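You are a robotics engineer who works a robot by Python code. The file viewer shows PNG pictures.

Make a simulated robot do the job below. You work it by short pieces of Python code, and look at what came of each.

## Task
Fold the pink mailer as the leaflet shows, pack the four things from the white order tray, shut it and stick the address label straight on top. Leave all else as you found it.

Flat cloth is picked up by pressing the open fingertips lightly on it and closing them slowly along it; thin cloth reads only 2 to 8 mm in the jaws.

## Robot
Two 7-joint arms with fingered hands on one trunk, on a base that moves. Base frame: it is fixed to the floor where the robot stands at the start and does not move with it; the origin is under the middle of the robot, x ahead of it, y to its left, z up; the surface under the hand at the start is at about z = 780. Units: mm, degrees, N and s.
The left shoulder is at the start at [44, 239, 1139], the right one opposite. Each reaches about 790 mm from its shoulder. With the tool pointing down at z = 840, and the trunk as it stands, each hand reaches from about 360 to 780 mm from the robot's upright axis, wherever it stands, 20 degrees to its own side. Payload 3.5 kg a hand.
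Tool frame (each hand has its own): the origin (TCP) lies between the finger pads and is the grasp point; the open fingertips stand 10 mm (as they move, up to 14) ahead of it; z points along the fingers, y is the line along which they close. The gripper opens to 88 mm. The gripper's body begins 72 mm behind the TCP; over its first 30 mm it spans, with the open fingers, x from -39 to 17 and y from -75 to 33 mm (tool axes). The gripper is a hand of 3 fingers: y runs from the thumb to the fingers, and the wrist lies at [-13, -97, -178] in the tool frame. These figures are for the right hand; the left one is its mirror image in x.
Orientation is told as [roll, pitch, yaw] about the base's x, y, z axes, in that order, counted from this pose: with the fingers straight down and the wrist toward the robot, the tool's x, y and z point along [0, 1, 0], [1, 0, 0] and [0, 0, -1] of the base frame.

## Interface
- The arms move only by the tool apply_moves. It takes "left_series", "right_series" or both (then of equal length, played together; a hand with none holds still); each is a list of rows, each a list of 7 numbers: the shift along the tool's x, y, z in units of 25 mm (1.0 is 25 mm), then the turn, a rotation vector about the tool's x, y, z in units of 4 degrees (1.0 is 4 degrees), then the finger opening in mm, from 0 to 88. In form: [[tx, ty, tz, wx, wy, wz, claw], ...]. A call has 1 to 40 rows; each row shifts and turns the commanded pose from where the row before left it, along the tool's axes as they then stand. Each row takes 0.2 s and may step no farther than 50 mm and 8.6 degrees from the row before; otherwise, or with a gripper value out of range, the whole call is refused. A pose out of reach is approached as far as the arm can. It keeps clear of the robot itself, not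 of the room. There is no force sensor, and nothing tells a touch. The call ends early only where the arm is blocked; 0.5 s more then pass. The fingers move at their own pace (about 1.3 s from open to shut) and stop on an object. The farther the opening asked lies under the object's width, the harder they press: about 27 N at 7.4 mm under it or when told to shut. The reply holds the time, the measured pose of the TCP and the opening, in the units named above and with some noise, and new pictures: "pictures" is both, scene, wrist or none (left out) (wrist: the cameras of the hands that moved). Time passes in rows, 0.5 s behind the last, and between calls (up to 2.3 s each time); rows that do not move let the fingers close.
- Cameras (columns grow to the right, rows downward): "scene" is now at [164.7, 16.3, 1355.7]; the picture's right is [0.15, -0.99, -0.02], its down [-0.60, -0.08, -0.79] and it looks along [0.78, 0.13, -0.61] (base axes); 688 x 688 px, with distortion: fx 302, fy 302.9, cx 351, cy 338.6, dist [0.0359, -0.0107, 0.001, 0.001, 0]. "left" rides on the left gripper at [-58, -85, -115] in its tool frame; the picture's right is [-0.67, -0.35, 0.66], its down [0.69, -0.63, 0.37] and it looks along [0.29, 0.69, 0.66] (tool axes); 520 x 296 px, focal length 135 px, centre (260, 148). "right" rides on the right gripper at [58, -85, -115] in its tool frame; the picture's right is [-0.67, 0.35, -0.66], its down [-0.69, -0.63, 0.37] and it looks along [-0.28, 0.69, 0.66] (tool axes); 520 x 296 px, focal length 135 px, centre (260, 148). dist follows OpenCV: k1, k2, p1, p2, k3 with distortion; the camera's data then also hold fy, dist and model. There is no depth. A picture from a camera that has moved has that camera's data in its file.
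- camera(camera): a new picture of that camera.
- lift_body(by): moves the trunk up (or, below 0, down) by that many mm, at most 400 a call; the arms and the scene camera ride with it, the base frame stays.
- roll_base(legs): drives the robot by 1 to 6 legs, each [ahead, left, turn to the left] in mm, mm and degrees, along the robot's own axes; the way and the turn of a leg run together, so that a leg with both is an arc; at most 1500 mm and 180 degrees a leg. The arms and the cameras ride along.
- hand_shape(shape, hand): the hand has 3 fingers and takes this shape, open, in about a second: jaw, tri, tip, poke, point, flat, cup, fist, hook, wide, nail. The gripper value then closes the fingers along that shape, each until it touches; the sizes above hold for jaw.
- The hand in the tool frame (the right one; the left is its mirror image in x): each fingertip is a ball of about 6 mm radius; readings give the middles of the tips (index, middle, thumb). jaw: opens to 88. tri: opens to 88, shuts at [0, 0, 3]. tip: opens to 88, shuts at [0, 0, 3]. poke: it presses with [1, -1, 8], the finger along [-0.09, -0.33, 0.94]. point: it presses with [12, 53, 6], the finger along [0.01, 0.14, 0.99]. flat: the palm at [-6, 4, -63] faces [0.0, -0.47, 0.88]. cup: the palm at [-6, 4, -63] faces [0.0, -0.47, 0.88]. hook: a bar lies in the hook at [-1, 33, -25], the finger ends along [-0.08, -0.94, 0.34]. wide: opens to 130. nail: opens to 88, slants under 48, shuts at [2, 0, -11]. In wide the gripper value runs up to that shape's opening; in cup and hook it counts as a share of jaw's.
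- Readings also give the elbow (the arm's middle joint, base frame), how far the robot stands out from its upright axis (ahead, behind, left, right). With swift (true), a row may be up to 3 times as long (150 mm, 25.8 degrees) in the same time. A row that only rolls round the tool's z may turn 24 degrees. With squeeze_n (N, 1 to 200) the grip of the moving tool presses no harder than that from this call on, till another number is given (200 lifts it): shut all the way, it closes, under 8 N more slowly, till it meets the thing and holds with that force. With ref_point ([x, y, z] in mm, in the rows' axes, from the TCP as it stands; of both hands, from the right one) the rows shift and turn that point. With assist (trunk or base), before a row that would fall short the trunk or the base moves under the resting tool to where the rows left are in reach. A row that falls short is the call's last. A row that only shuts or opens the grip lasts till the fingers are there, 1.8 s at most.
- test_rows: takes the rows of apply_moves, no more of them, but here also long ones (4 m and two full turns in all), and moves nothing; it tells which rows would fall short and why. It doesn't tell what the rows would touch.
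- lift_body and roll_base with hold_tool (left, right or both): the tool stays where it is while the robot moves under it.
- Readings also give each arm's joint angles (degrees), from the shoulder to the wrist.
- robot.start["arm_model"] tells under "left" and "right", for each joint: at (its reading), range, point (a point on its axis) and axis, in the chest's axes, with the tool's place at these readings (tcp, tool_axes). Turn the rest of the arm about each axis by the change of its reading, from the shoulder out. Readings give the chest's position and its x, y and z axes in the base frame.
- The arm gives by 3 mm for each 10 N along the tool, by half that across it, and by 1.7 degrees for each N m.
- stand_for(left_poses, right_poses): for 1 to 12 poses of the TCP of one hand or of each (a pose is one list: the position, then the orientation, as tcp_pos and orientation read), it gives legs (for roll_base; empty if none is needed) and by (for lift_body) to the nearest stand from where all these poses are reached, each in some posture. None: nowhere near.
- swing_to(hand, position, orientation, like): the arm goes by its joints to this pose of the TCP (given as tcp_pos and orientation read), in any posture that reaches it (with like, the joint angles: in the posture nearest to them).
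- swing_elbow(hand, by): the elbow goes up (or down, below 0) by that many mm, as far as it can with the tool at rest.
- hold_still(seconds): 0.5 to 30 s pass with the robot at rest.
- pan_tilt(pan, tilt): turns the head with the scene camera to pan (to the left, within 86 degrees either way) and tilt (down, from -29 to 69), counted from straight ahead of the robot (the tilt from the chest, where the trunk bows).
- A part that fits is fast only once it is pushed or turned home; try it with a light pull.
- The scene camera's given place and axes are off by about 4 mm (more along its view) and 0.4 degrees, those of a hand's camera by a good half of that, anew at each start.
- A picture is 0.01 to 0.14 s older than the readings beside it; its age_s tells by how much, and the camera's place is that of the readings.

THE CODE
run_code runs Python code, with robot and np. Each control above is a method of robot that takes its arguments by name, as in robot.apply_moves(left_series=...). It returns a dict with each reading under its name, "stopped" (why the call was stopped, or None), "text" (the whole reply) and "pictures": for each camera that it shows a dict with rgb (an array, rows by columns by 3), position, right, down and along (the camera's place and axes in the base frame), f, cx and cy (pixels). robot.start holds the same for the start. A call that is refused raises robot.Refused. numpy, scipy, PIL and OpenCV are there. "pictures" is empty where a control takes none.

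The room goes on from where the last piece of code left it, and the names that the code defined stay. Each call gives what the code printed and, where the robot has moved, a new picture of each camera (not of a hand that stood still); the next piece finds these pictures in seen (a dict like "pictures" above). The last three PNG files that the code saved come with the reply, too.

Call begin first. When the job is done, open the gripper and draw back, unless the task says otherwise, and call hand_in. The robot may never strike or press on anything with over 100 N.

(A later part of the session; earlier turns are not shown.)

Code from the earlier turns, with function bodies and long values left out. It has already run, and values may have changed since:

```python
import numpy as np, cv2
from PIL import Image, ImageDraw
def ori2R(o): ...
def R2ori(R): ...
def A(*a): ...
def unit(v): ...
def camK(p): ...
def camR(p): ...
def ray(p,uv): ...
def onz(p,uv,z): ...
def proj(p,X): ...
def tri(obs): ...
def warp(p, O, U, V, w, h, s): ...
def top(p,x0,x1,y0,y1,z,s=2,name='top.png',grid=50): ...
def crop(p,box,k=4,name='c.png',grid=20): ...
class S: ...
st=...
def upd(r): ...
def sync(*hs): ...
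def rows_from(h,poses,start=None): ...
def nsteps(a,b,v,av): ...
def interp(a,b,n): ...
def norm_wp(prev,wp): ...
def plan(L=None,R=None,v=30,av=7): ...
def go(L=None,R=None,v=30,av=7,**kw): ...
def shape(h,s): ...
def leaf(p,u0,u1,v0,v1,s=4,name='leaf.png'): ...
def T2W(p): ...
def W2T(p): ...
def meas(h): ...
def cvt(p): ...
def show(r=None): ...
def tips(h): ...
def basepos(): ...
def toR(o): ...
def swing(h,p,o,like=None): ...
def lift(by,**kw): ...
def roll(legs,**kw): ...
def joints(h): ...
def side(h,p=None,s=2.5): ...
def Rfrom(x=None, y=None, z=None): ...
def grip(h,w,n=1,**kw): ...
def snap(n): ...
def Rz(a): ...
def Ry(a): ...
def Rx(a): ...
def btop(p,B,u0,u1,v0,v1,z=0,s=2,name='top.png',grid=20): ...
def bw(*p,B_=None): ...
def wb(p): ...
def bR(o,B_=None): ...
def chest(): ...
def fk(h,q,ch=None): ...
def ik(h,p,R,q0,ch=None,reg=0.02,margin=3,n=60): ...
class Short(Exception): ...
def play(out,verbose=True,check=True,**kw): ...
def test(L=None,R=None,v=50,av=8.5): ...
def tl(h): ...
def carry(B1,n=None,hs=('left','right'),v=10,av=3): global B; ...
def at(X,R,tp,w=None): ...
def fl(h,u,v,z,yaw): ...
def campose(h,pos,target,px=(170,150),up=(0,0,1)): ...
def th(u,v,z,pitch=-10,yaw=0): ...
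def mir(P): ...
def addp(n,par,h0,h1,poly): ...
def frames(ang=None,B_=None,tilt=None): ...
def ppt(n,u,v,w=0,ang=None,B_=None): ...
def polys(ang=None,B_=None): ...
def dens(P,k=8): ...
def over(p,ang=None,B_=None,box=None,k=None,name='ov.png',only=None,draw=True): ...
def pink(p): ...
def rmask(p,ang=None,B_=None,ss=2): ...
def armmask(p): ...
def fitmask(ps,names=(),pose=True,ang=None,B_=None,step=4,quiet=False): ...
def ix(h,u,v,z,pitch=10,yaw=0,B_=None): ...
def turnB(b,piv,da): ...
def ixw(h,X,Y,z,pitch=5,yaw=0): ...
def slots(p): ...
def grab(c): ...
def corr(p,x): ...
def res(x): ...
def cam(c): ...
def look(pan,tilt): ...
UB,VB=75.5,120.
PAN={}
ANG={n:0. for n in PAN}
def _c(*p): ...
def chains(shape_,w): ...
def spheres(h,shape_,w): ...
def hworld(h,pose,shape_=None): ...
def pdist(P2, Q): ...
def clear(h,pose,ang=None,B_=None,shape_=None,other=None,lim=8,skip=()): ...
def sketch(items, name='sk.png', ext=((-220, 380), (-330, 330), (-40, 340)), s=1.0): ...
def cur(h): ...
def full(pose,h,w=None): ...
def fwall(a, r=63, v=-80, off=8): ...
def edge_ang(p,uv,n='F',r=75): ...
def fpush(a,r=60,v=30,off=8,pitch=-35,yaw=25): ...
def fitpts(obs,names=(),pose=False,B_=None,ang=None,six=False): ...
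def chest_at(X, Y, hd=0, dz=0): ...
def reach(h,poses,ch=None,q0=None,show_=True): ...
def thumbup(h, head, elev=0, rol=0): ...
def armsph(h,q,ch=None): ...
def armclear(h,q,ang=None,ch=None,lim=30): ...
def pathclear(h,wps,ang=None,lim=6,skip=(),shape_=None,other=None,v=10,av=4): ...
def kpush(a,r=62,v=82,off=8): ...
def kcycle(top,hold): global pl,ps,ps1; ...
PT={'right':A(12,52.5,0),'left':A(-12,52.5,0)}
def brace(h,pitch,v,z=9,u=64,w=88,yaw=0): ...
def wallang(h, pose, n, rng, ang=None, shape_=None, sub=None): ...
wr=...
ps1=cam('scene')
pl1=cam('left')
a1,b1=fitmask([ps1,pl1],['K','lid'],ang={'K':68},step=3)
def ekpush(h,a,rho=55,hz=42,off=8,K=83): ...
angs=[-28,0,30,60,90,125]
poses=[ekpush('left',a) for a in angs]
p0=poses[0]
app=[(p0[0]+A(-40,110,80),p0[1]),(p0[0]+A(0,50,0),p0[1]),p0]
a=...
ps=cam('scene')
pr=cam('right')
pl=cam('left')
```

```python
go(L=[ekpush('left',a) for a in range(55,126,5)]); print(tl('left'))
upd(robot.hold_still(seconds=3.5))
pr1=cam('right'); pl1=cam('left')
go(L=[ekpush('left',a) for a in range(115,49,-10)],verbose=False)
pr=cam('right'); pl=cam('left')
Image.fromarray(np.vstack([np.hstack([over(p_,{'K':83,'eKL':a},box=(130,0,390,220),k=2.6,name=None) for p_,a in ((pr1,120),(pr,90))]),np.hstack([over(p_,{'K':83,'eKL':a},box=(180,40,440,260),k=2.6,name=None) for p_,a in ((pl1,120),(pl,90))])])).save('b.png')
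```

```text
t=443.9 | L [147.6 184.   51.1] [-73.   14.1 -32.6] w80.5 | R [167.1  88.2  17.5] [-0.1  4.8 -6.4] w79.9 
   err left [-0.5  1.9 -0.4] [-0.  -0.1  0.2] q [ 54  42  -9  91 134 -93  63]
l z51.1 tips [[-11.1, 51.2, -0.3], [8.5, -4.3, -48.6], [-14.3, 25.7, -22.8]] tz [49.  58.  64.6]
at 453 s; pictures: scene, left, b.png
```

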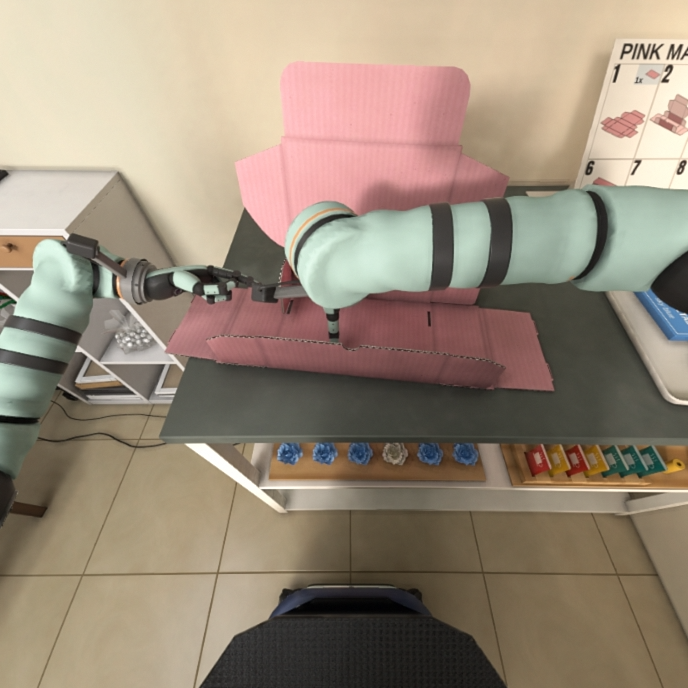

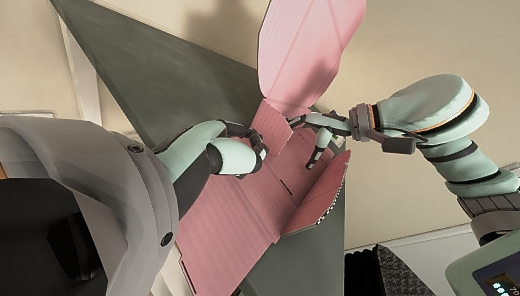

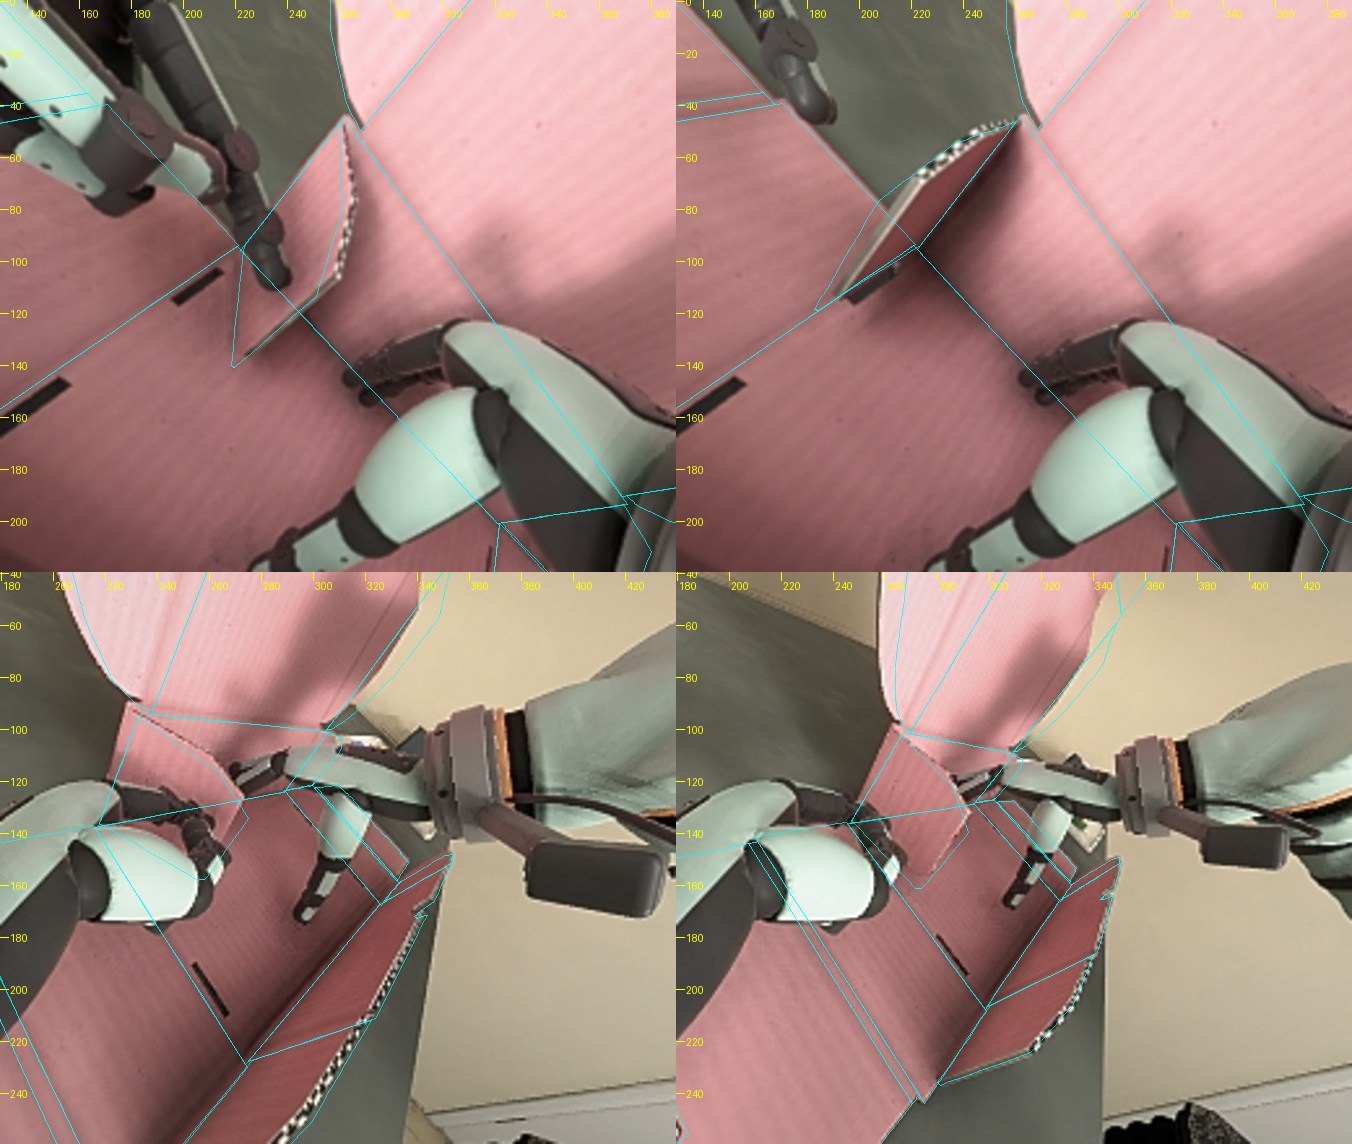

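```python
ANG.update(K=79,eKL=95)
def braceF(h,pitch,v,z=9,u=-64,w=88,yaw=0):
    return at(bw(u,v,z),bR([0,pitch,yaw]),A(0,-50.3,1.2),w)
for p_ in (-10,-15,-20,-25): print(p_,wallang('right',braceF('right',p_,25),'F',range(110,40,-1)),clear('right',braceF('right',p_,25),{'F':80}))
def efpush(h,a,rho=54,hz=42,off=8,F=84):
    s=1 if h=='left' else -1; n='eFL' if s==1 else 'eFR'; xs=[-30,0,45,90,125]
    return at(ppt(n,-UB-hz,s*(117.5+rho),-off,{n:a,'F':F}),bR([0,np.interp(a,xs,[-12,-12,-15,-22,-25]),-s*np.interp(a,xs,[70,70,80,90,95])]),PT[h],0)
hF=braceF('right',-18,20)
angs=[-20,0,30,60,90,125]; poses=[efpush('left',a) for a in angs]
p0=poses[0]; app=[(st.cmd['left'][0]+A(0,40,70),None),(p0[0]+A(-10,20,80),p0[1]),p0]
print(pathclear('left',app,other=(hF,'jaw')))
for (q,e),a,ps_ in zip(reach('left',poses),angs,poses): print(a,armclear('left',q,{'eFL':max(a,0),'F':84}),clear('left',ps_,{'eFL':max(a,0),'F':84},other=(hF,'jaw')),clear('right',hF,{'eFL':a,'F':84},skip=('base',)))
test(L=app+poses,R=[hF])
```

```text
-10 98 {'base': ('t3', 1), 'F': ('t3', 7), 'table': ('t3', 3)}
-15 93 {'base': ('t3', 1), 'F': ('t3', 7), 'table': ('t3', 3)}
-20 89 {'base': ('t3', 1), 'F': ('t3', 7), 'table': ('t3', 3)}
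-25 84 {'base': ('t3', 1), 'F': ('t1', 6), 'table': ('t3', 3)}
{}
   l [  38   45   14  121  132 -119    9] e0 elbow [-154.  500.  -10.] wrist [ 52. 380. 148.]
   l [  41   45   13  117  132 -120    8] e0 elbow [-142.  497.   -5.] wrist [ 71. 384. 150.]
   l [  48   43    9  106  135 -123    1] e0 elbow [-110.  482.    5.] wrist [114. 382. 148.]
   l [  54   40    5   96  138 -125   -5] e0 elbow [-81. 459.  11.] wrist [152. 367. 141.]
   l [  59   36    3   88  141 -127  -11] e0 elbow [-61. 433.  13.] wrist [179. 343. 130.]
   l [  60   32    1   87  142 -127  -13] e0 elbow [-53. 411.   8.] wrist [184. 311. 121.]
-20 {} {} {'F': ('t3', 6), 'table': ('t3', 3)}
0 {} {'eFL': ('i2', -2)} {'F': ('t3', 6), 'table': ('t3', 3)}
30 {} {'eFL': ('i3', 0)} {'F': ('t3', 6), 'table': ('t3', 3)}
60 {} {'eFL': ('i3', 0)} {'F': ('t3', 6), 'table': ('t3', 3)}
90 {} {'eFL': ('i3', 0)} {'F': ('t3', 6), 'table': ('t3', 3)}
125 {} {'eFL': ('i3', 0)} {'F': ('t3', 6), 'table': ('t3', 3)}
['every row is in reach']
at 455 s; pictures: scene
```

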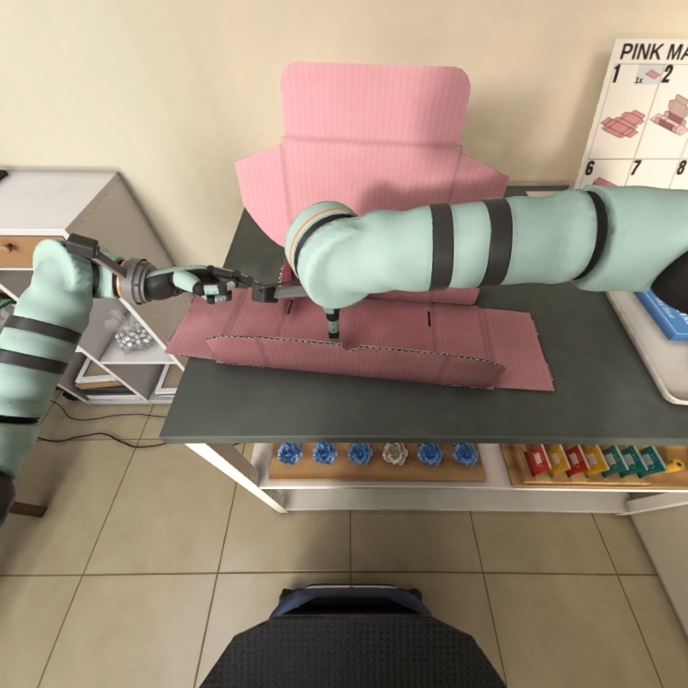

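```python
go(R=[brace('right',3,25,16,u=60),braceF('right',-10,20,16,u=-55),braceF('right',-12,20,13,u=-65)],v=12,verbose=False)
go(R=[braceF('right',-13,20,4,u=-65)],v=3,verbose=False); go(R=[braceF('right',-22,20,4,u=-66)],av=3); print(tl('right'))
go(L=app,v=25,verbose=False)
go(L=[efpush('left',a) for a in range(-15,51,5)]); print(tl('left'))
ps=cam('scene'); pr=cam('right'); pl=cam('left')
Image.fromarray(np.vstack([over(pl,{'F':84,'eFL':47},k=2,name=None),over(pr,{'F':84,'eFL':47},k=2,name=None)])).save('b.png')
```

```text
t=462.4 | L [163.1 246.4  46.7] [-77.3  11.1 -33.9] w0.0 | R [130.9  85.   26.8] [  0.1 -21.   -5.9] w77.2 
   err right [-1.9  1.7  2.8] [0.2 1.  0.2] q [ 121   34  -95  119   84 -121  164]
r z26.8 tips [[5.2, 48.2, 1.8], [-8.9, 50.7, 4.0], [-0.2, -47.2, 1.4]] tz [42.4 41.2  8.6]
t=472.3 | L [133.5 276.4  33.8] [ -0.2 -15.8 -86.9] w0.0 | R [131.7  85.5  28.7] [  0.1 -21.   -5.7] w76.0 
   err left [0.7 2.  0.5] [-0.   0.2  0.1] q [  53   37   11  100  139 -134    3]
l z33.8 tips [[-10.4, 52.3, 2.0], [8.5, -4.3, -48.6], [-14.3, 25.7, -22.8]] tz [46.2 79.4 62.8]
at 474 s; pictures: scene, right, left, b.png
```

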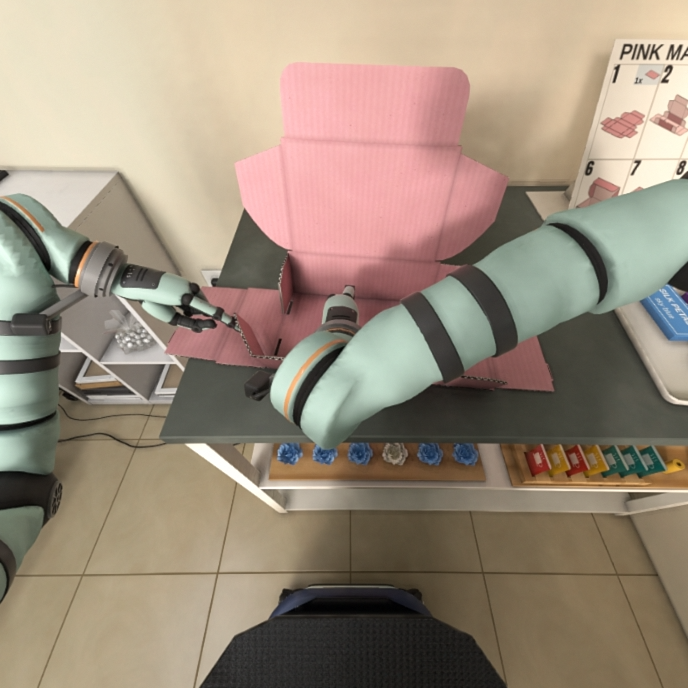

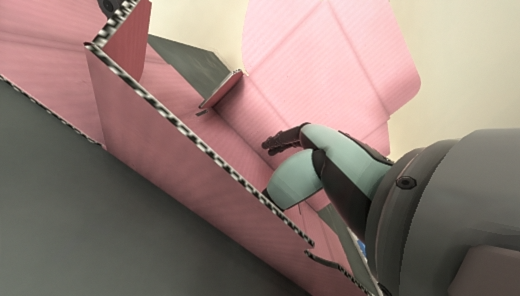

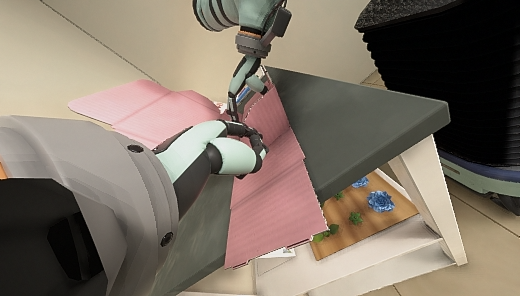

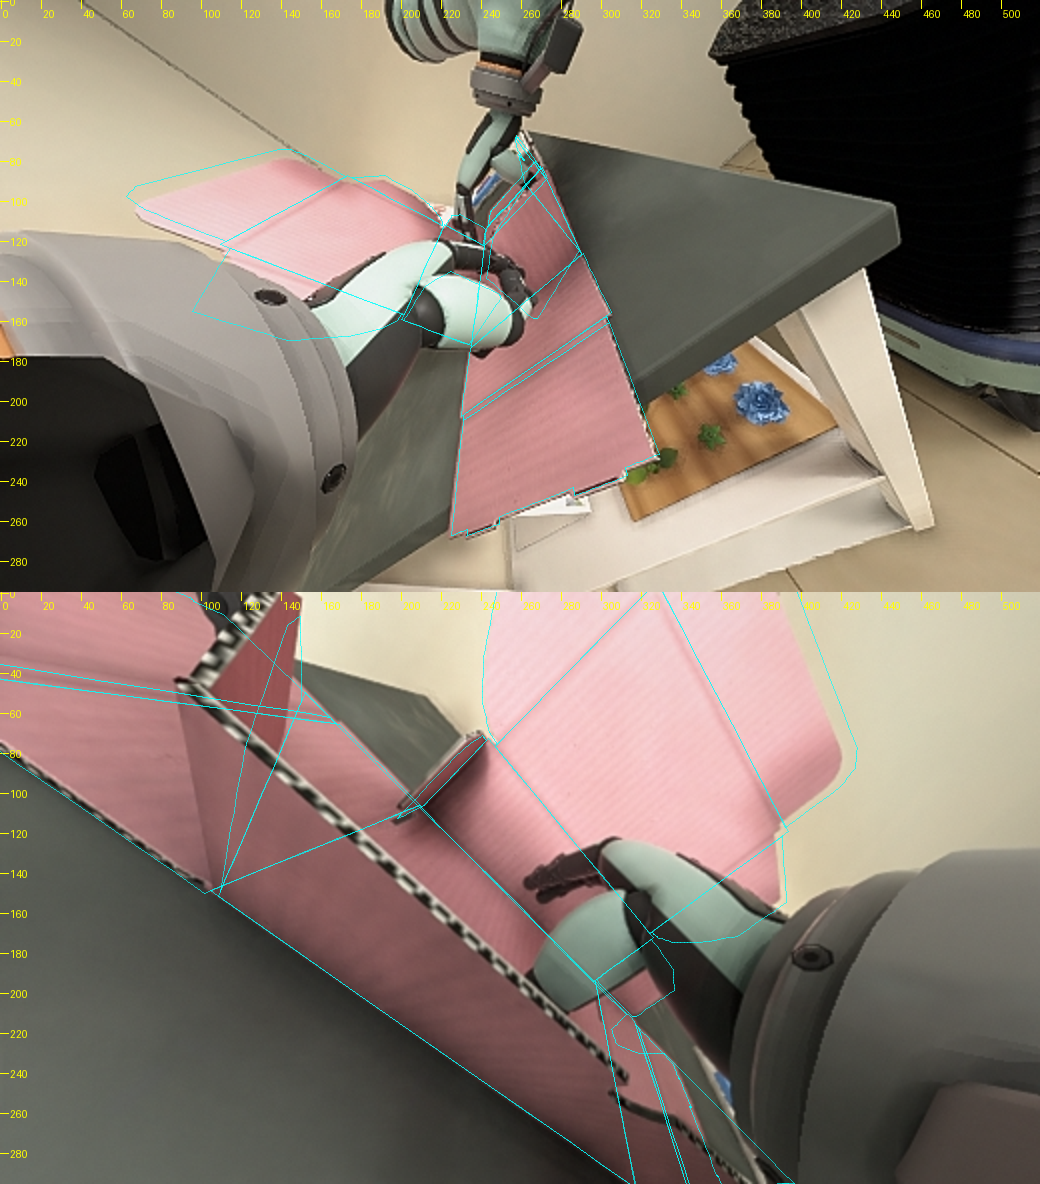

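```python
go(R=[braceF('right',-17,20,4,u=-65)],av=3,verbose=False)
go(L=[efpush('left',a,F=82) for a in range(55,121,5)]); print(tl('left'))
upd(robot.hold_still(seconds=3.5))
pr1=cam('right'); ps1=cam('scene')
go(L=[efpush('left',a,F=82) for a in range(110,49,-10)],verbose=False)
go(L=[st.cmd['left'][0]+A(0,30,90)],verbose=False)
go(R=[braceF('right',-8,20,5,u=-64)],av=4,verbose=False)
go(R=[braceF('right',-5,20,16,u=-55),braceF('right',-5,20,110,u=-55),(A(60,-140,180),[0,0,20],60)],verbose=False)
print(joints('right'))
ps=cam('scene'); pl=cam('left'); pr=cam('right')
ANG.update(F=82,eFL=92,K=77); a,B=fitmask([ps,pl,pr],['K','lid','F'],step=2); ANG.update(a)
over(ps); Image.fromarray(np.vstack([over(pl,k=2,name=None),over(pr,k=2,name=None)])).save('b.png')
```

```text
t=481.1 | L [150.6 209.4  29.3] [ -0.2 -24.7 -99.8] w80.8 | R [133.4  82.8  23.1] [  0.1 -16.1  -5.9] w76.0 
   err left [0.5 3.1 0.5] [-0.1  0.2  0.5] q [  61   27    7   88  143 -137   -4]
l z29.3 tips [[-11.3, 52.2, 0.0], [8.5, -4.3, -48.6], [-14.3, 25.7, -22.8]] tz [51.1 71.6 60.8]
[113.   99.2 -56.4 135.2 121.9 -87.9  75.2]
fit B [150.8  61.5  -6.1] {'K': np.float64(76.7), 'lid': np.float64(-0.4), 'F': np.float64(83.1)} cost 12770
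at 496 s; pictures: scene, right, left, ov.png, b.png
```

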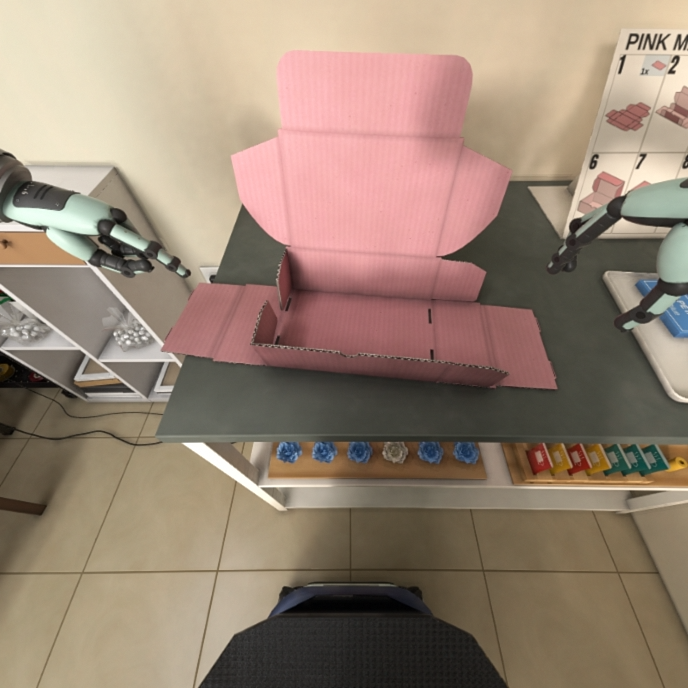

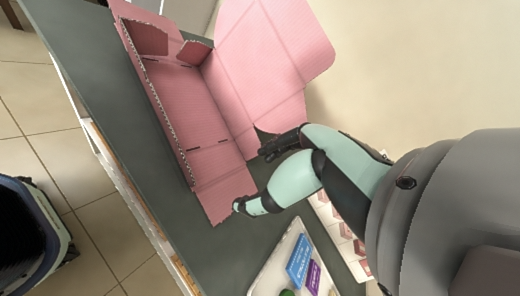

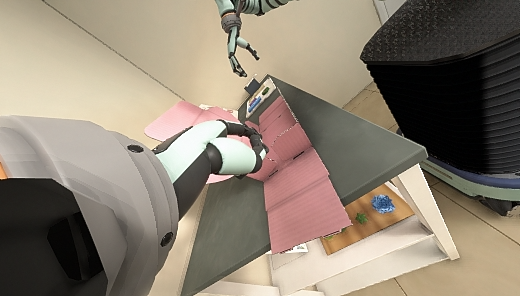

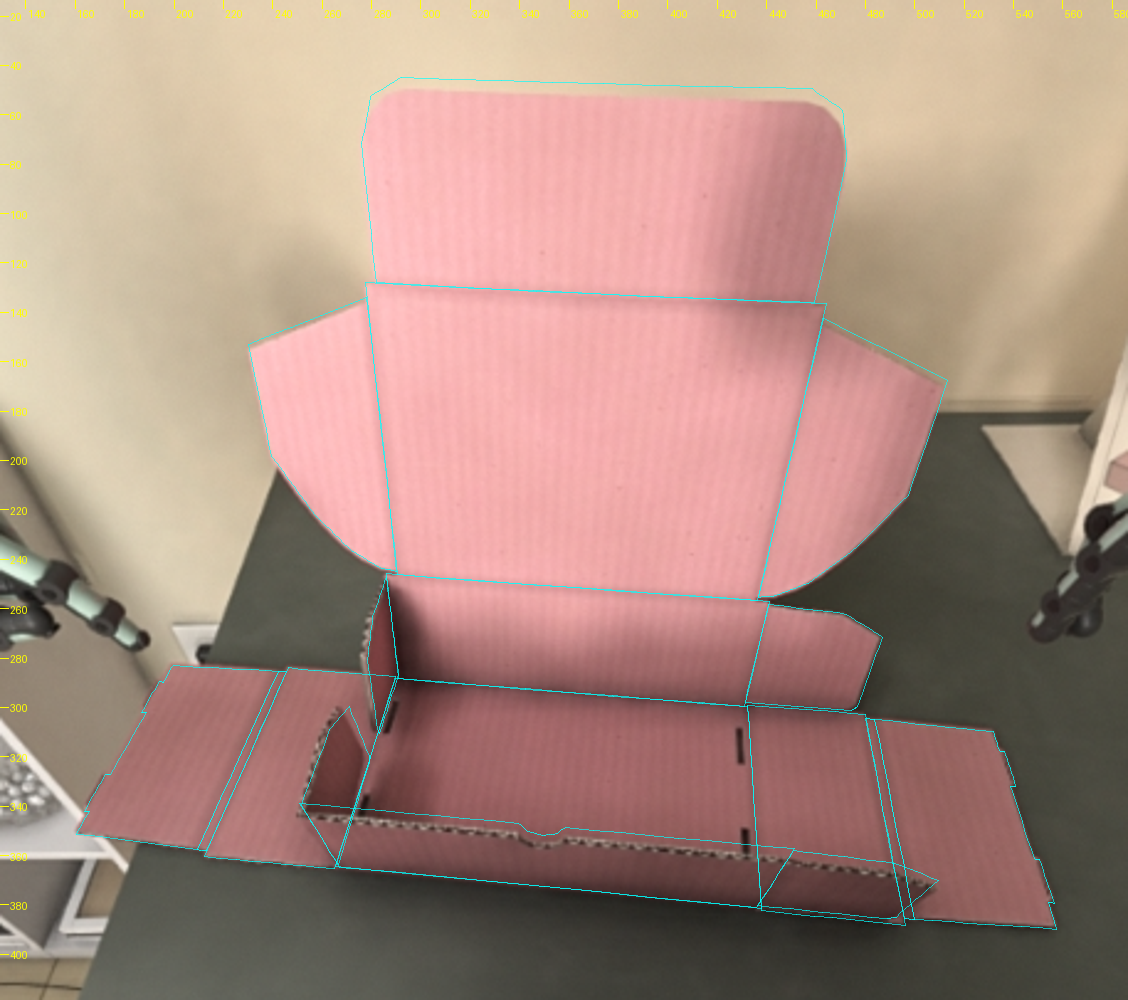

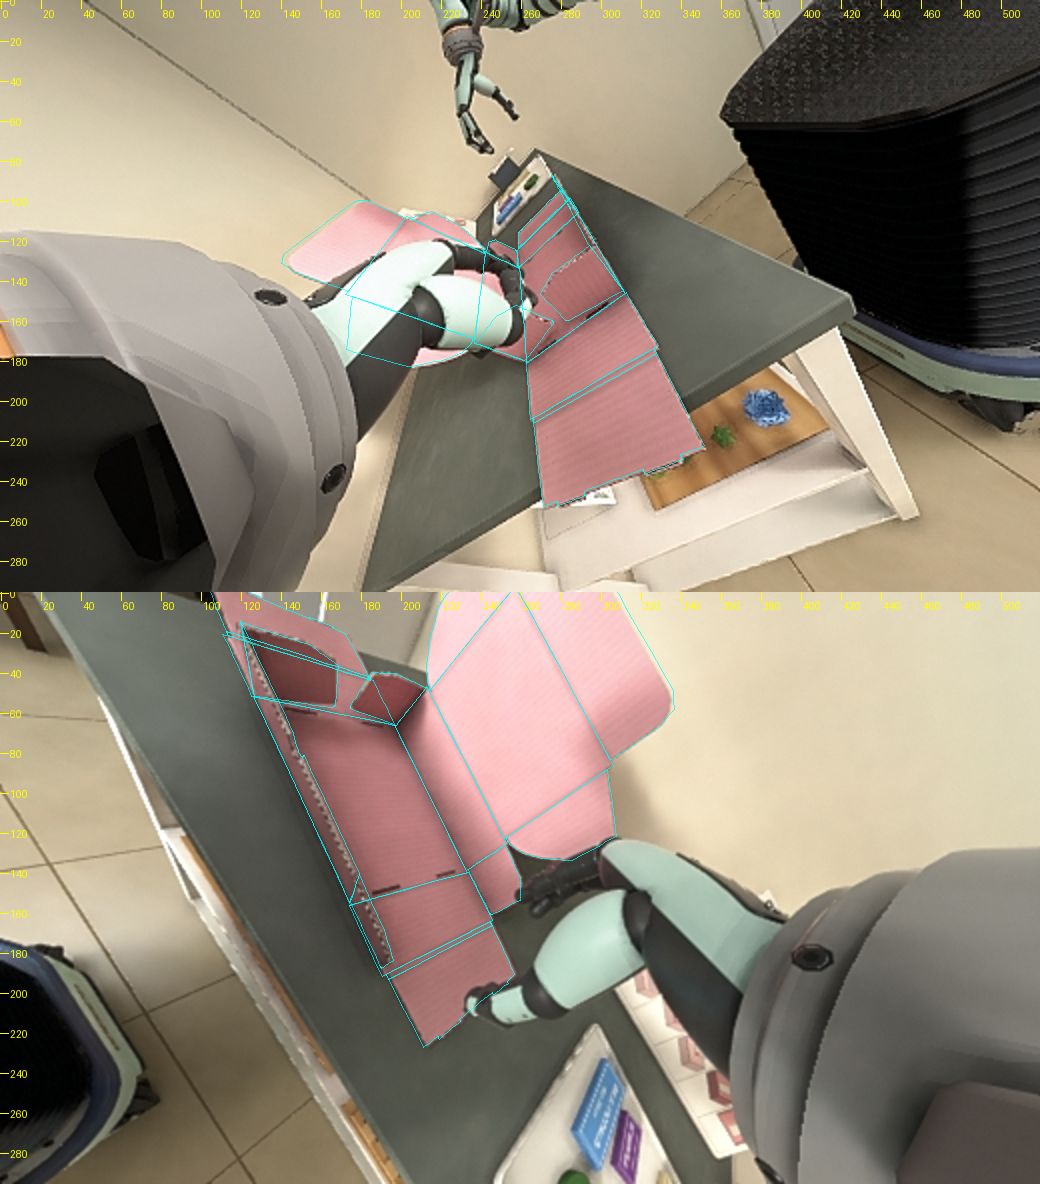

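```python
PAN['tuck']['poly'][:,0]=np.where(PAN['tuck']['poly'][:,0]>300,PAN['tuck']['poly'][:,0]-3.5,PAN['tuck']['poly'][:,0])
ANG.update(F=78.5,eFL=90,eKL=93)
OBST=[('table',(-8,-760,-780),(595,304,0)),('shelf',(378,616,-780),(620,1100,25)),('wall',(605,-900,-780),(900,2000,1500)),('leaflet',(385,-770,0),(560,-338,270)),('rwall',(-900,-1200,-780),(900,-815,1500)),('tray',(35,-680,0),(295,-345,35))]
def boxd(W,lo,hi): return np.linalg.norm(np.clip(A(lo)-W[:,:3],0,None)+np.clip(W[:,:3]-A(hi),0,None),axis=1)-W[:,3]
def armclear(h,q,ang=None,ch=None,lim=30):
    W=armsph(h,q,ch); F=frames(ang); res={}
    for n,p in PAN.items():
        d=pdist(p['poly'][:,:2],(W[:,:3]-F[n][1])@F[n][0])-W[:,3]
        if d.min()<lim: res[n]=round(float(d.min()))
    for nm_,lo,hi in OBST:
        d=boxd(W,lo,hi)
        if d.min()<lim: res[nm_]=round(float(d.min()))
    return res
go(L=[(A(70,280,190),[0,0,-40])],verbose=False)
shape('left','jaw'); shape('right','point')
lift(45); roll([[0,-30,0]])
ps=cam('scene'); a,B=fitmask([ps],step=2)
def ekpush(h,a,rho=55,hz=42,off=8,K=83,rol=-25):
    s=1 if h=='left' else -1; n='eKL' if s==1 else 'eKR'; xs=[-30,0,45,90,125]
    return at(ppt(n,UB+hz,s*(117.5+rho),-off,{n:a,'K':K}),thumbup(h,-s*np.interp(a,xs,[72,72,78,78,78]),np.interp(a,xs,[-22,-22,-22,-24,-25]),rol),PT[h],0)
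hK=brace('left',6,-25,4,u=63)
angs=[-25,0,30,60,90,122]; poses=[ekpush('right',a) for a in angs]
p0=poses[0]; app=[(p0[0]+A(-40,-70,90),p0[1]),(p0[0]+A(0,-45,10),p0[1]),p0]
print(pathclear('right',app,other=(hK,'jaw')))
for (q,e),a,ps_ in zip(reach('right',app[:2]+poses),[0,0]+angs,app[:2]+poses): print(a,armclear('right',q,{'eKR':max(a,0),'K':83},lim=45),clear('right',(ps_[0],ps_[1],0),{'eKR':max(a,0),'K':83},other=(hK,'jaw')))
test(R=app+poses,L=[hK])
```

```text
t=502.5 | L [ 73.1 281.9 233.3] [  0.    0.4 -40.2] w85.0 | R [  61.2 -139.5  222.3] [ 0.2  0.2 20. ] w0.0 
chest [-342.9   66.3  250.5] [0.9393, 0.1704, -0.2977] [-122.0, 333.0]
t=503.9 | L [ 70.7 251.1 236.8] [ -0.1   0.2 -39.7] w85.0 | R [  59.8 -171.5  223.3] [ 0.2  0.  19.7] w0.0 
base [-406.5   36.1    0.3]
fit B [151.   62.3  -6.2] {} cost 2622
{'eKR': ('38/39', ('t3', 3))}
   r [ 49  80 -32  95 161 -56  59] e0 elbow [-166. -477.  203.] wrist [ 123. -336.  176.]
   r [ 52  66 -38  82 154 -57  53] e0 elbow [-128. -440.  147.] wrist [ 163. -311.   96.]
   r [ 54  62 -41  85 148 -50  55] e0 elbow [-116. -428.  139.] wrist [ 163. -266.   86.]
   r [ 51  66 -40  92 148 -47  55] e0 elbow [-135. -443.  144.] wrist [ 140. -272.   88.]
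   r [ 48  68 -39  95 150 -49  54] e0 elbow [-145. -451.  147.] wrist [ 123. -271.   92.]
   r [ 49  69 -40 101 148 -47  56] e0 elbow [-146. -454.  152.] wrist [ 108. -253.   97.]
   r [ 52  69 -44 105 141 -41  61] e0 elbow [-136. -450.  159.] wrist [ 100. -225.  102.]
   r [ 58  66 -50 105 135 -37  66] e0 elbow [-115. -436.  160.] wrist [ 108. -194.  104.]
0 {} {}
0 {'tray': 27} {}
-25 {'table': 44, 'tray': 31} {'eKR': ('t3', 7)}
0 {'tray': 32} {'eKR': ('i3', 0)}
30 {'tray': 36} {'eKR': ('i3', 0)}
60 {} {'eKR': ('i3', 0)}
90 {} {'eKR': ('i3', 0)}
122 {} {'eKR': ('i3', 0)}
['every row is in reach']
at 504 s; pictures: scene, right, left
```

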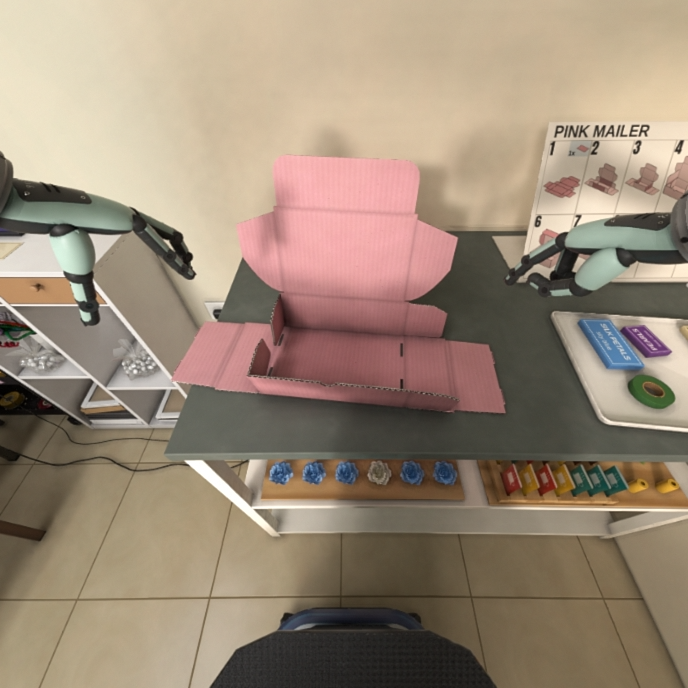

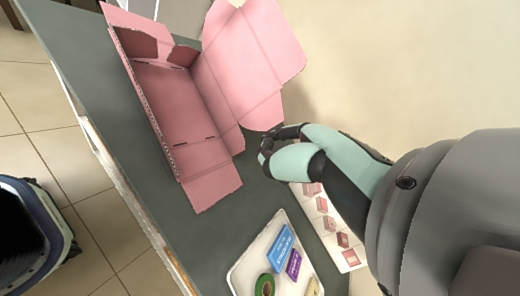

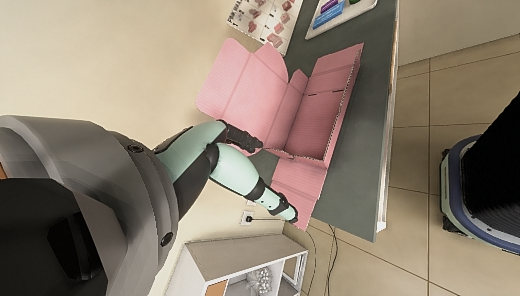

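```python
wl=[brace('left',0,-25,150,u=30),brace('left',0,-25,60,u=50),brace('left',5,-25,14,u=62)]
print(pathclear('left',wl,skip=('base',)))
go(L=wl[:1],R=app[:1],v=25)
print(W2T(st.r['left_elbow']),armclear('left',joints('left'),lim=70),W2T(st.r['right_elbow']),armclear('right',joints('right'),lim=70))
for (q,e),ps_ in zip(reach('left',wl[1:]),wl[1:]): print(armclear('left',q,lim=50))
for (q,e),ps_ in zip(reach('right',app[1:]),app[1:]): print(armclear('right',q,lim=50))
```

```text
{}
t=507.9 | L [130.2  38.4 150.8] [-0.2 -0.2 -6.1] w85.0 | R [ 154.8 -190.8  148.7] [88.4 32.8 11.7] w0.0 
   err left [ 1.5  0.8 -1.9] [-0.2 -0.2  0.1] q [ 109   44  -68  110   98 -109  118]
   err right [0.7 2.2 0.4] [0.1 0.  0.2] q [ 50  81 -33  96 163 -55  58]
[  4.1 350.2 303.5] {} [-168.  -476.   212.5] {}
   l [  98   40  -71  107   82 -102  114] e0 elbow [ 10. 342. 241.] wrist [ 87.  55. 197.]
   l [ 94  37 -72  99  81 -97 107] e0 elbow [  9. 333. 216.] wrist [111.  52. 160.]
{}
{}
   r [ 53  66 -39  82 156 -56  52] e0 elbow [-127. -442.  151.] wrist [ 163. -311.   96.]
   r [ 55  63 -43  86 150 -49  54] e0 elbow [-115. -429.  142.] wrist [ 163. -266.   86.]
{'tray': 27}
{'table': 44, 'tray': 32}
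at 508 s; pictures: scene, right, left
```

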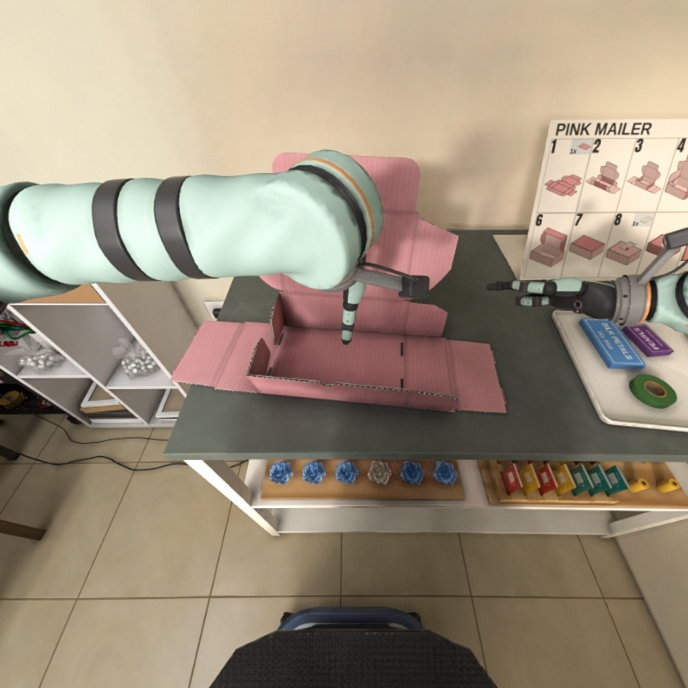

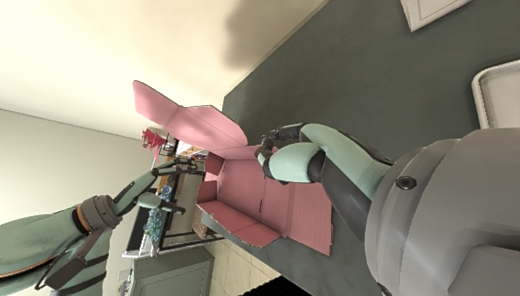

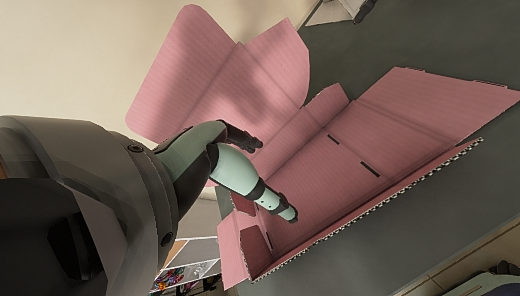

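```python
go(L=wl[1:],v=20,verbose=False); go(L=[hK],v=3); print(tl('left'))
go(R=app[1:2],v=20,verbose=False); print(W2T(st.r['right_elbow']),armclear('right',joints('right'),lim=50))
go(R=app[2:],v=15,verbose=False)
go(R=[ekpush('right',a) for a in range(-20,51,5)]); print(tl('right'),armclear('right',joints('right'),lim=50))
pr=cam('right'); pl=cam('left')
Image.fromarray(np.vstack([over(pl,{'K':83,'eKR':45},k=2,name=None),over(pr,{'K':83,'eKR':45},k=2,name=None)])).save('b.png')
```

```text
t=511.3 | L [162.2  34.8  15.8] [ 0.1  4.8 -6. ] w86.3 | R [ 153.  -191.8  149.1] [88.3 32.7 11.6] w0.0 
   err left [0.1 0.8 3.9] [-0.  -1.2  0.2] q [ 93  36 -71  98  80 -98 107]
l z15.8 tips [[-5.2, 46.0, 2.8], [9.1, 49.0, 3.4], [-0.7, -50.8, 0.3]] tz [ 9.2  8.3 19.8]
[-137.1 -426.5  120.2] {'tray': 30}
t=518.2 | L [162.4  35.1  16.9] [ 0.1  4.6 -6. ] w86.9 | R [ 129.5 -114.    67.9] [88.1 32.7 17.4] w80.8 
   err right [0.  1.9 1.2] [ 0.1 -0.2  0. ] q [ 43  62 -28  99 140 -56  64]
r z67.9 tips [[11.0, 51.2, 1.5], [-7.6, -5.7, -47.9], [15.4, 25.9, -23.0]] tz [49.4 65.9 67.5] {'tray': 37}
at 518 s; pictures: scene, right, left, b.png
```

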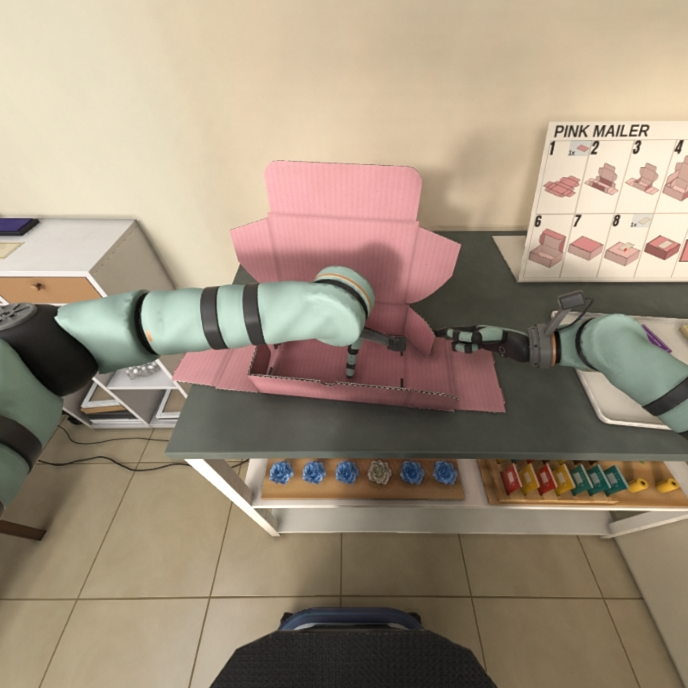

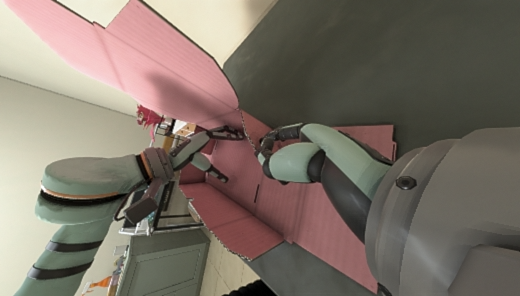

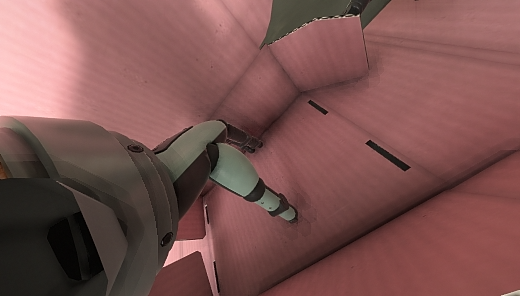

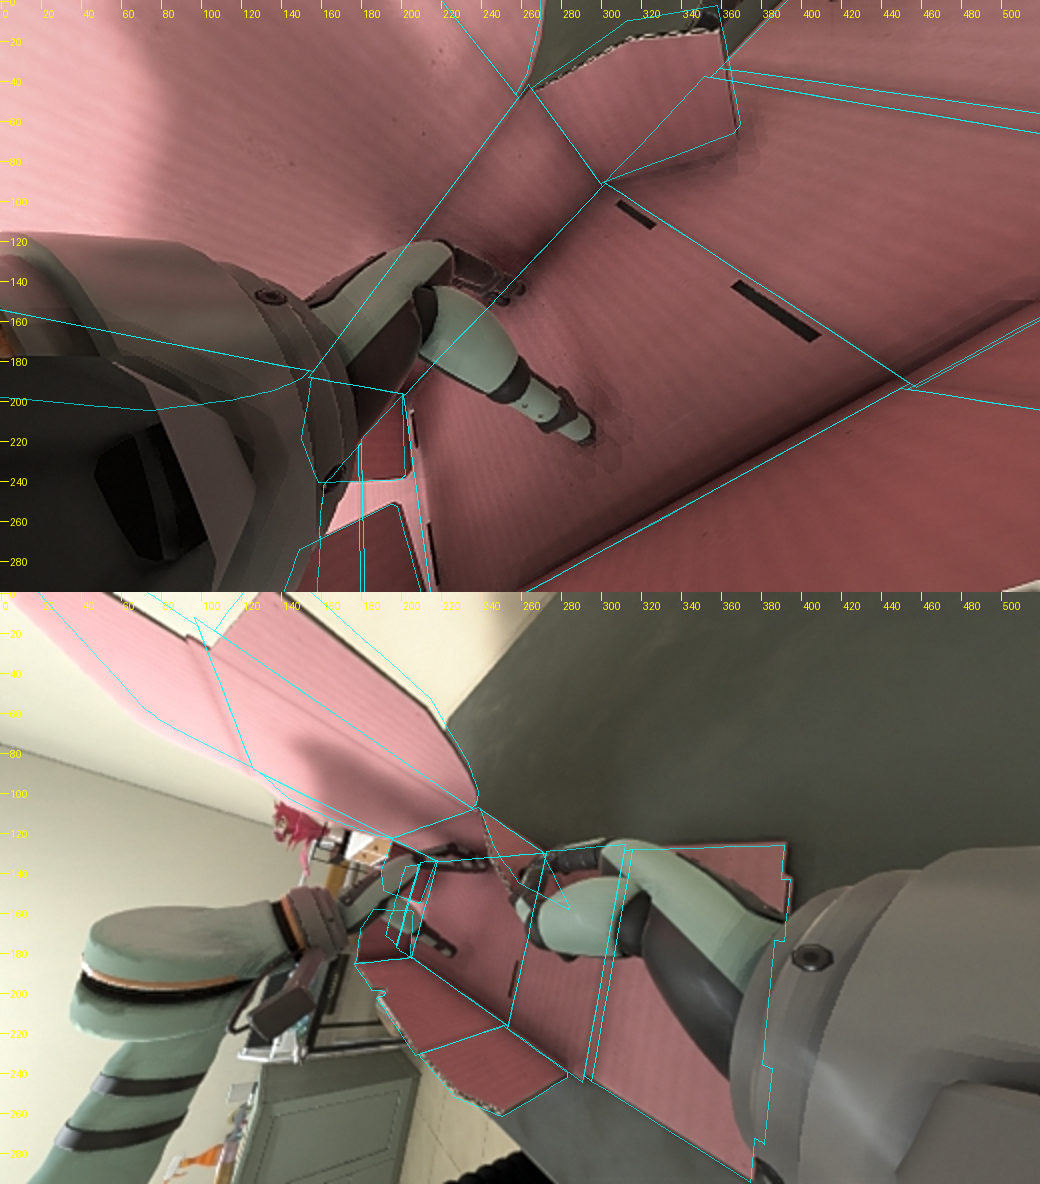

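```python
go(R=[ekpush('right',a,hz=40) for a in range(55,121,5)]); print(tl('right'))
upd(robot.hold_still(seconds=3.5))
go(R=[ekpush('right',a,hz=40) for a in range(110,49,-10)],verbose=False)
go(R=[st.cmd['right'][0]+A(0,-40,70)],verbose=False)
pl=cam('left'); over(pl,{'K':79,'eKR':90},name='b.png')
ANG.update(K=79,eKR=91)
hF=braceF('left',-17,-20,4,u=-65)
angs=[-25,0,30,60,90,122]; poses=[efpush('right',a,F=82) for a in angs]
p0=poses[0]; app=[(p0[0]+A(-10,-10,90),p0[1]),p0]
print(pathclear('right',app,other=(hF,'jaw')))
for (q,e),a,ps_ in zip(reach('right',app[:1]+poses),[0]+angs,app[:1]+poses): print(a,armclear('right',q,{'eFR':max(a,0),'F':82},lim=45),clear('right',(ps_[0],ps_[1],0),{'eFR':max(a,0),'F':82},other=(hF,'jaw')))
test(R=app+poses,L=[hF])
```

```text
t=522.1 | L [162.5  35.3  17.1] [ 0.1  4.6 -5.9] w86.9 | R [120.4 -49.1  69.1] [85.8 34.1 16.1] w0.2 
   err right [-1.3  2.7  1.3] [ 0.4 -0.2  0. ] q [ 50  60 -36 105 126 -46  75]
r z69.1 tips [[11.9, 52.2, -0.6], [-7.6, -5.7, -47.9], [15.4, 25.9, -23.0]] tz [49.7 68.9 68.7]
{}
   r [ 31  74   2 138 116 -74  16] e0 elbow [-207. -485.  165.] wrist [ -27. -236.  236.]
   r [ 24  62  -7 135  99 -72   8] e0 elbow [-224. -463.   97.] wrist [ -17. -226.  146.]
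   r [ 26  63  -7 131 103 -73   4] e0 elbow [-215. -462.  101.] wrist [   4. -237.  149.]
   r [ 33  60 -10 120 112 -75  -8] e0 elbow [-186. -450.   98.] wrist [  47. -244.  148.]
   r [ 41  56 -14 110 119 -79 -18] e0 elbow [-155. -427.   89.] wrist [  87. -237.  143.]
   r [ 46  50 -17 101 125 -83 -26] e0 elbow [-128. -400.   78.] wrist [ 117. -219.  132.]
   r [ 49  45 -19  97 127 -84 -29] e0 elbow [-112. -376.   69.] wrist [ 129. -192.  124.]
0 {} {}
-25 {} {}
0 {} {'eFR': ('i2', -3)}
30 {} {'eFR': ('i3', 0)}
60 {} {'eFR': ('i3', 0)}
90 {} {'eFR': ('i3', 0)}
122 {'tray': 42} {'eFR': ('i3', 0)}
['every row is in reach']
at 528 s; pictures: scene, right, b.png
```

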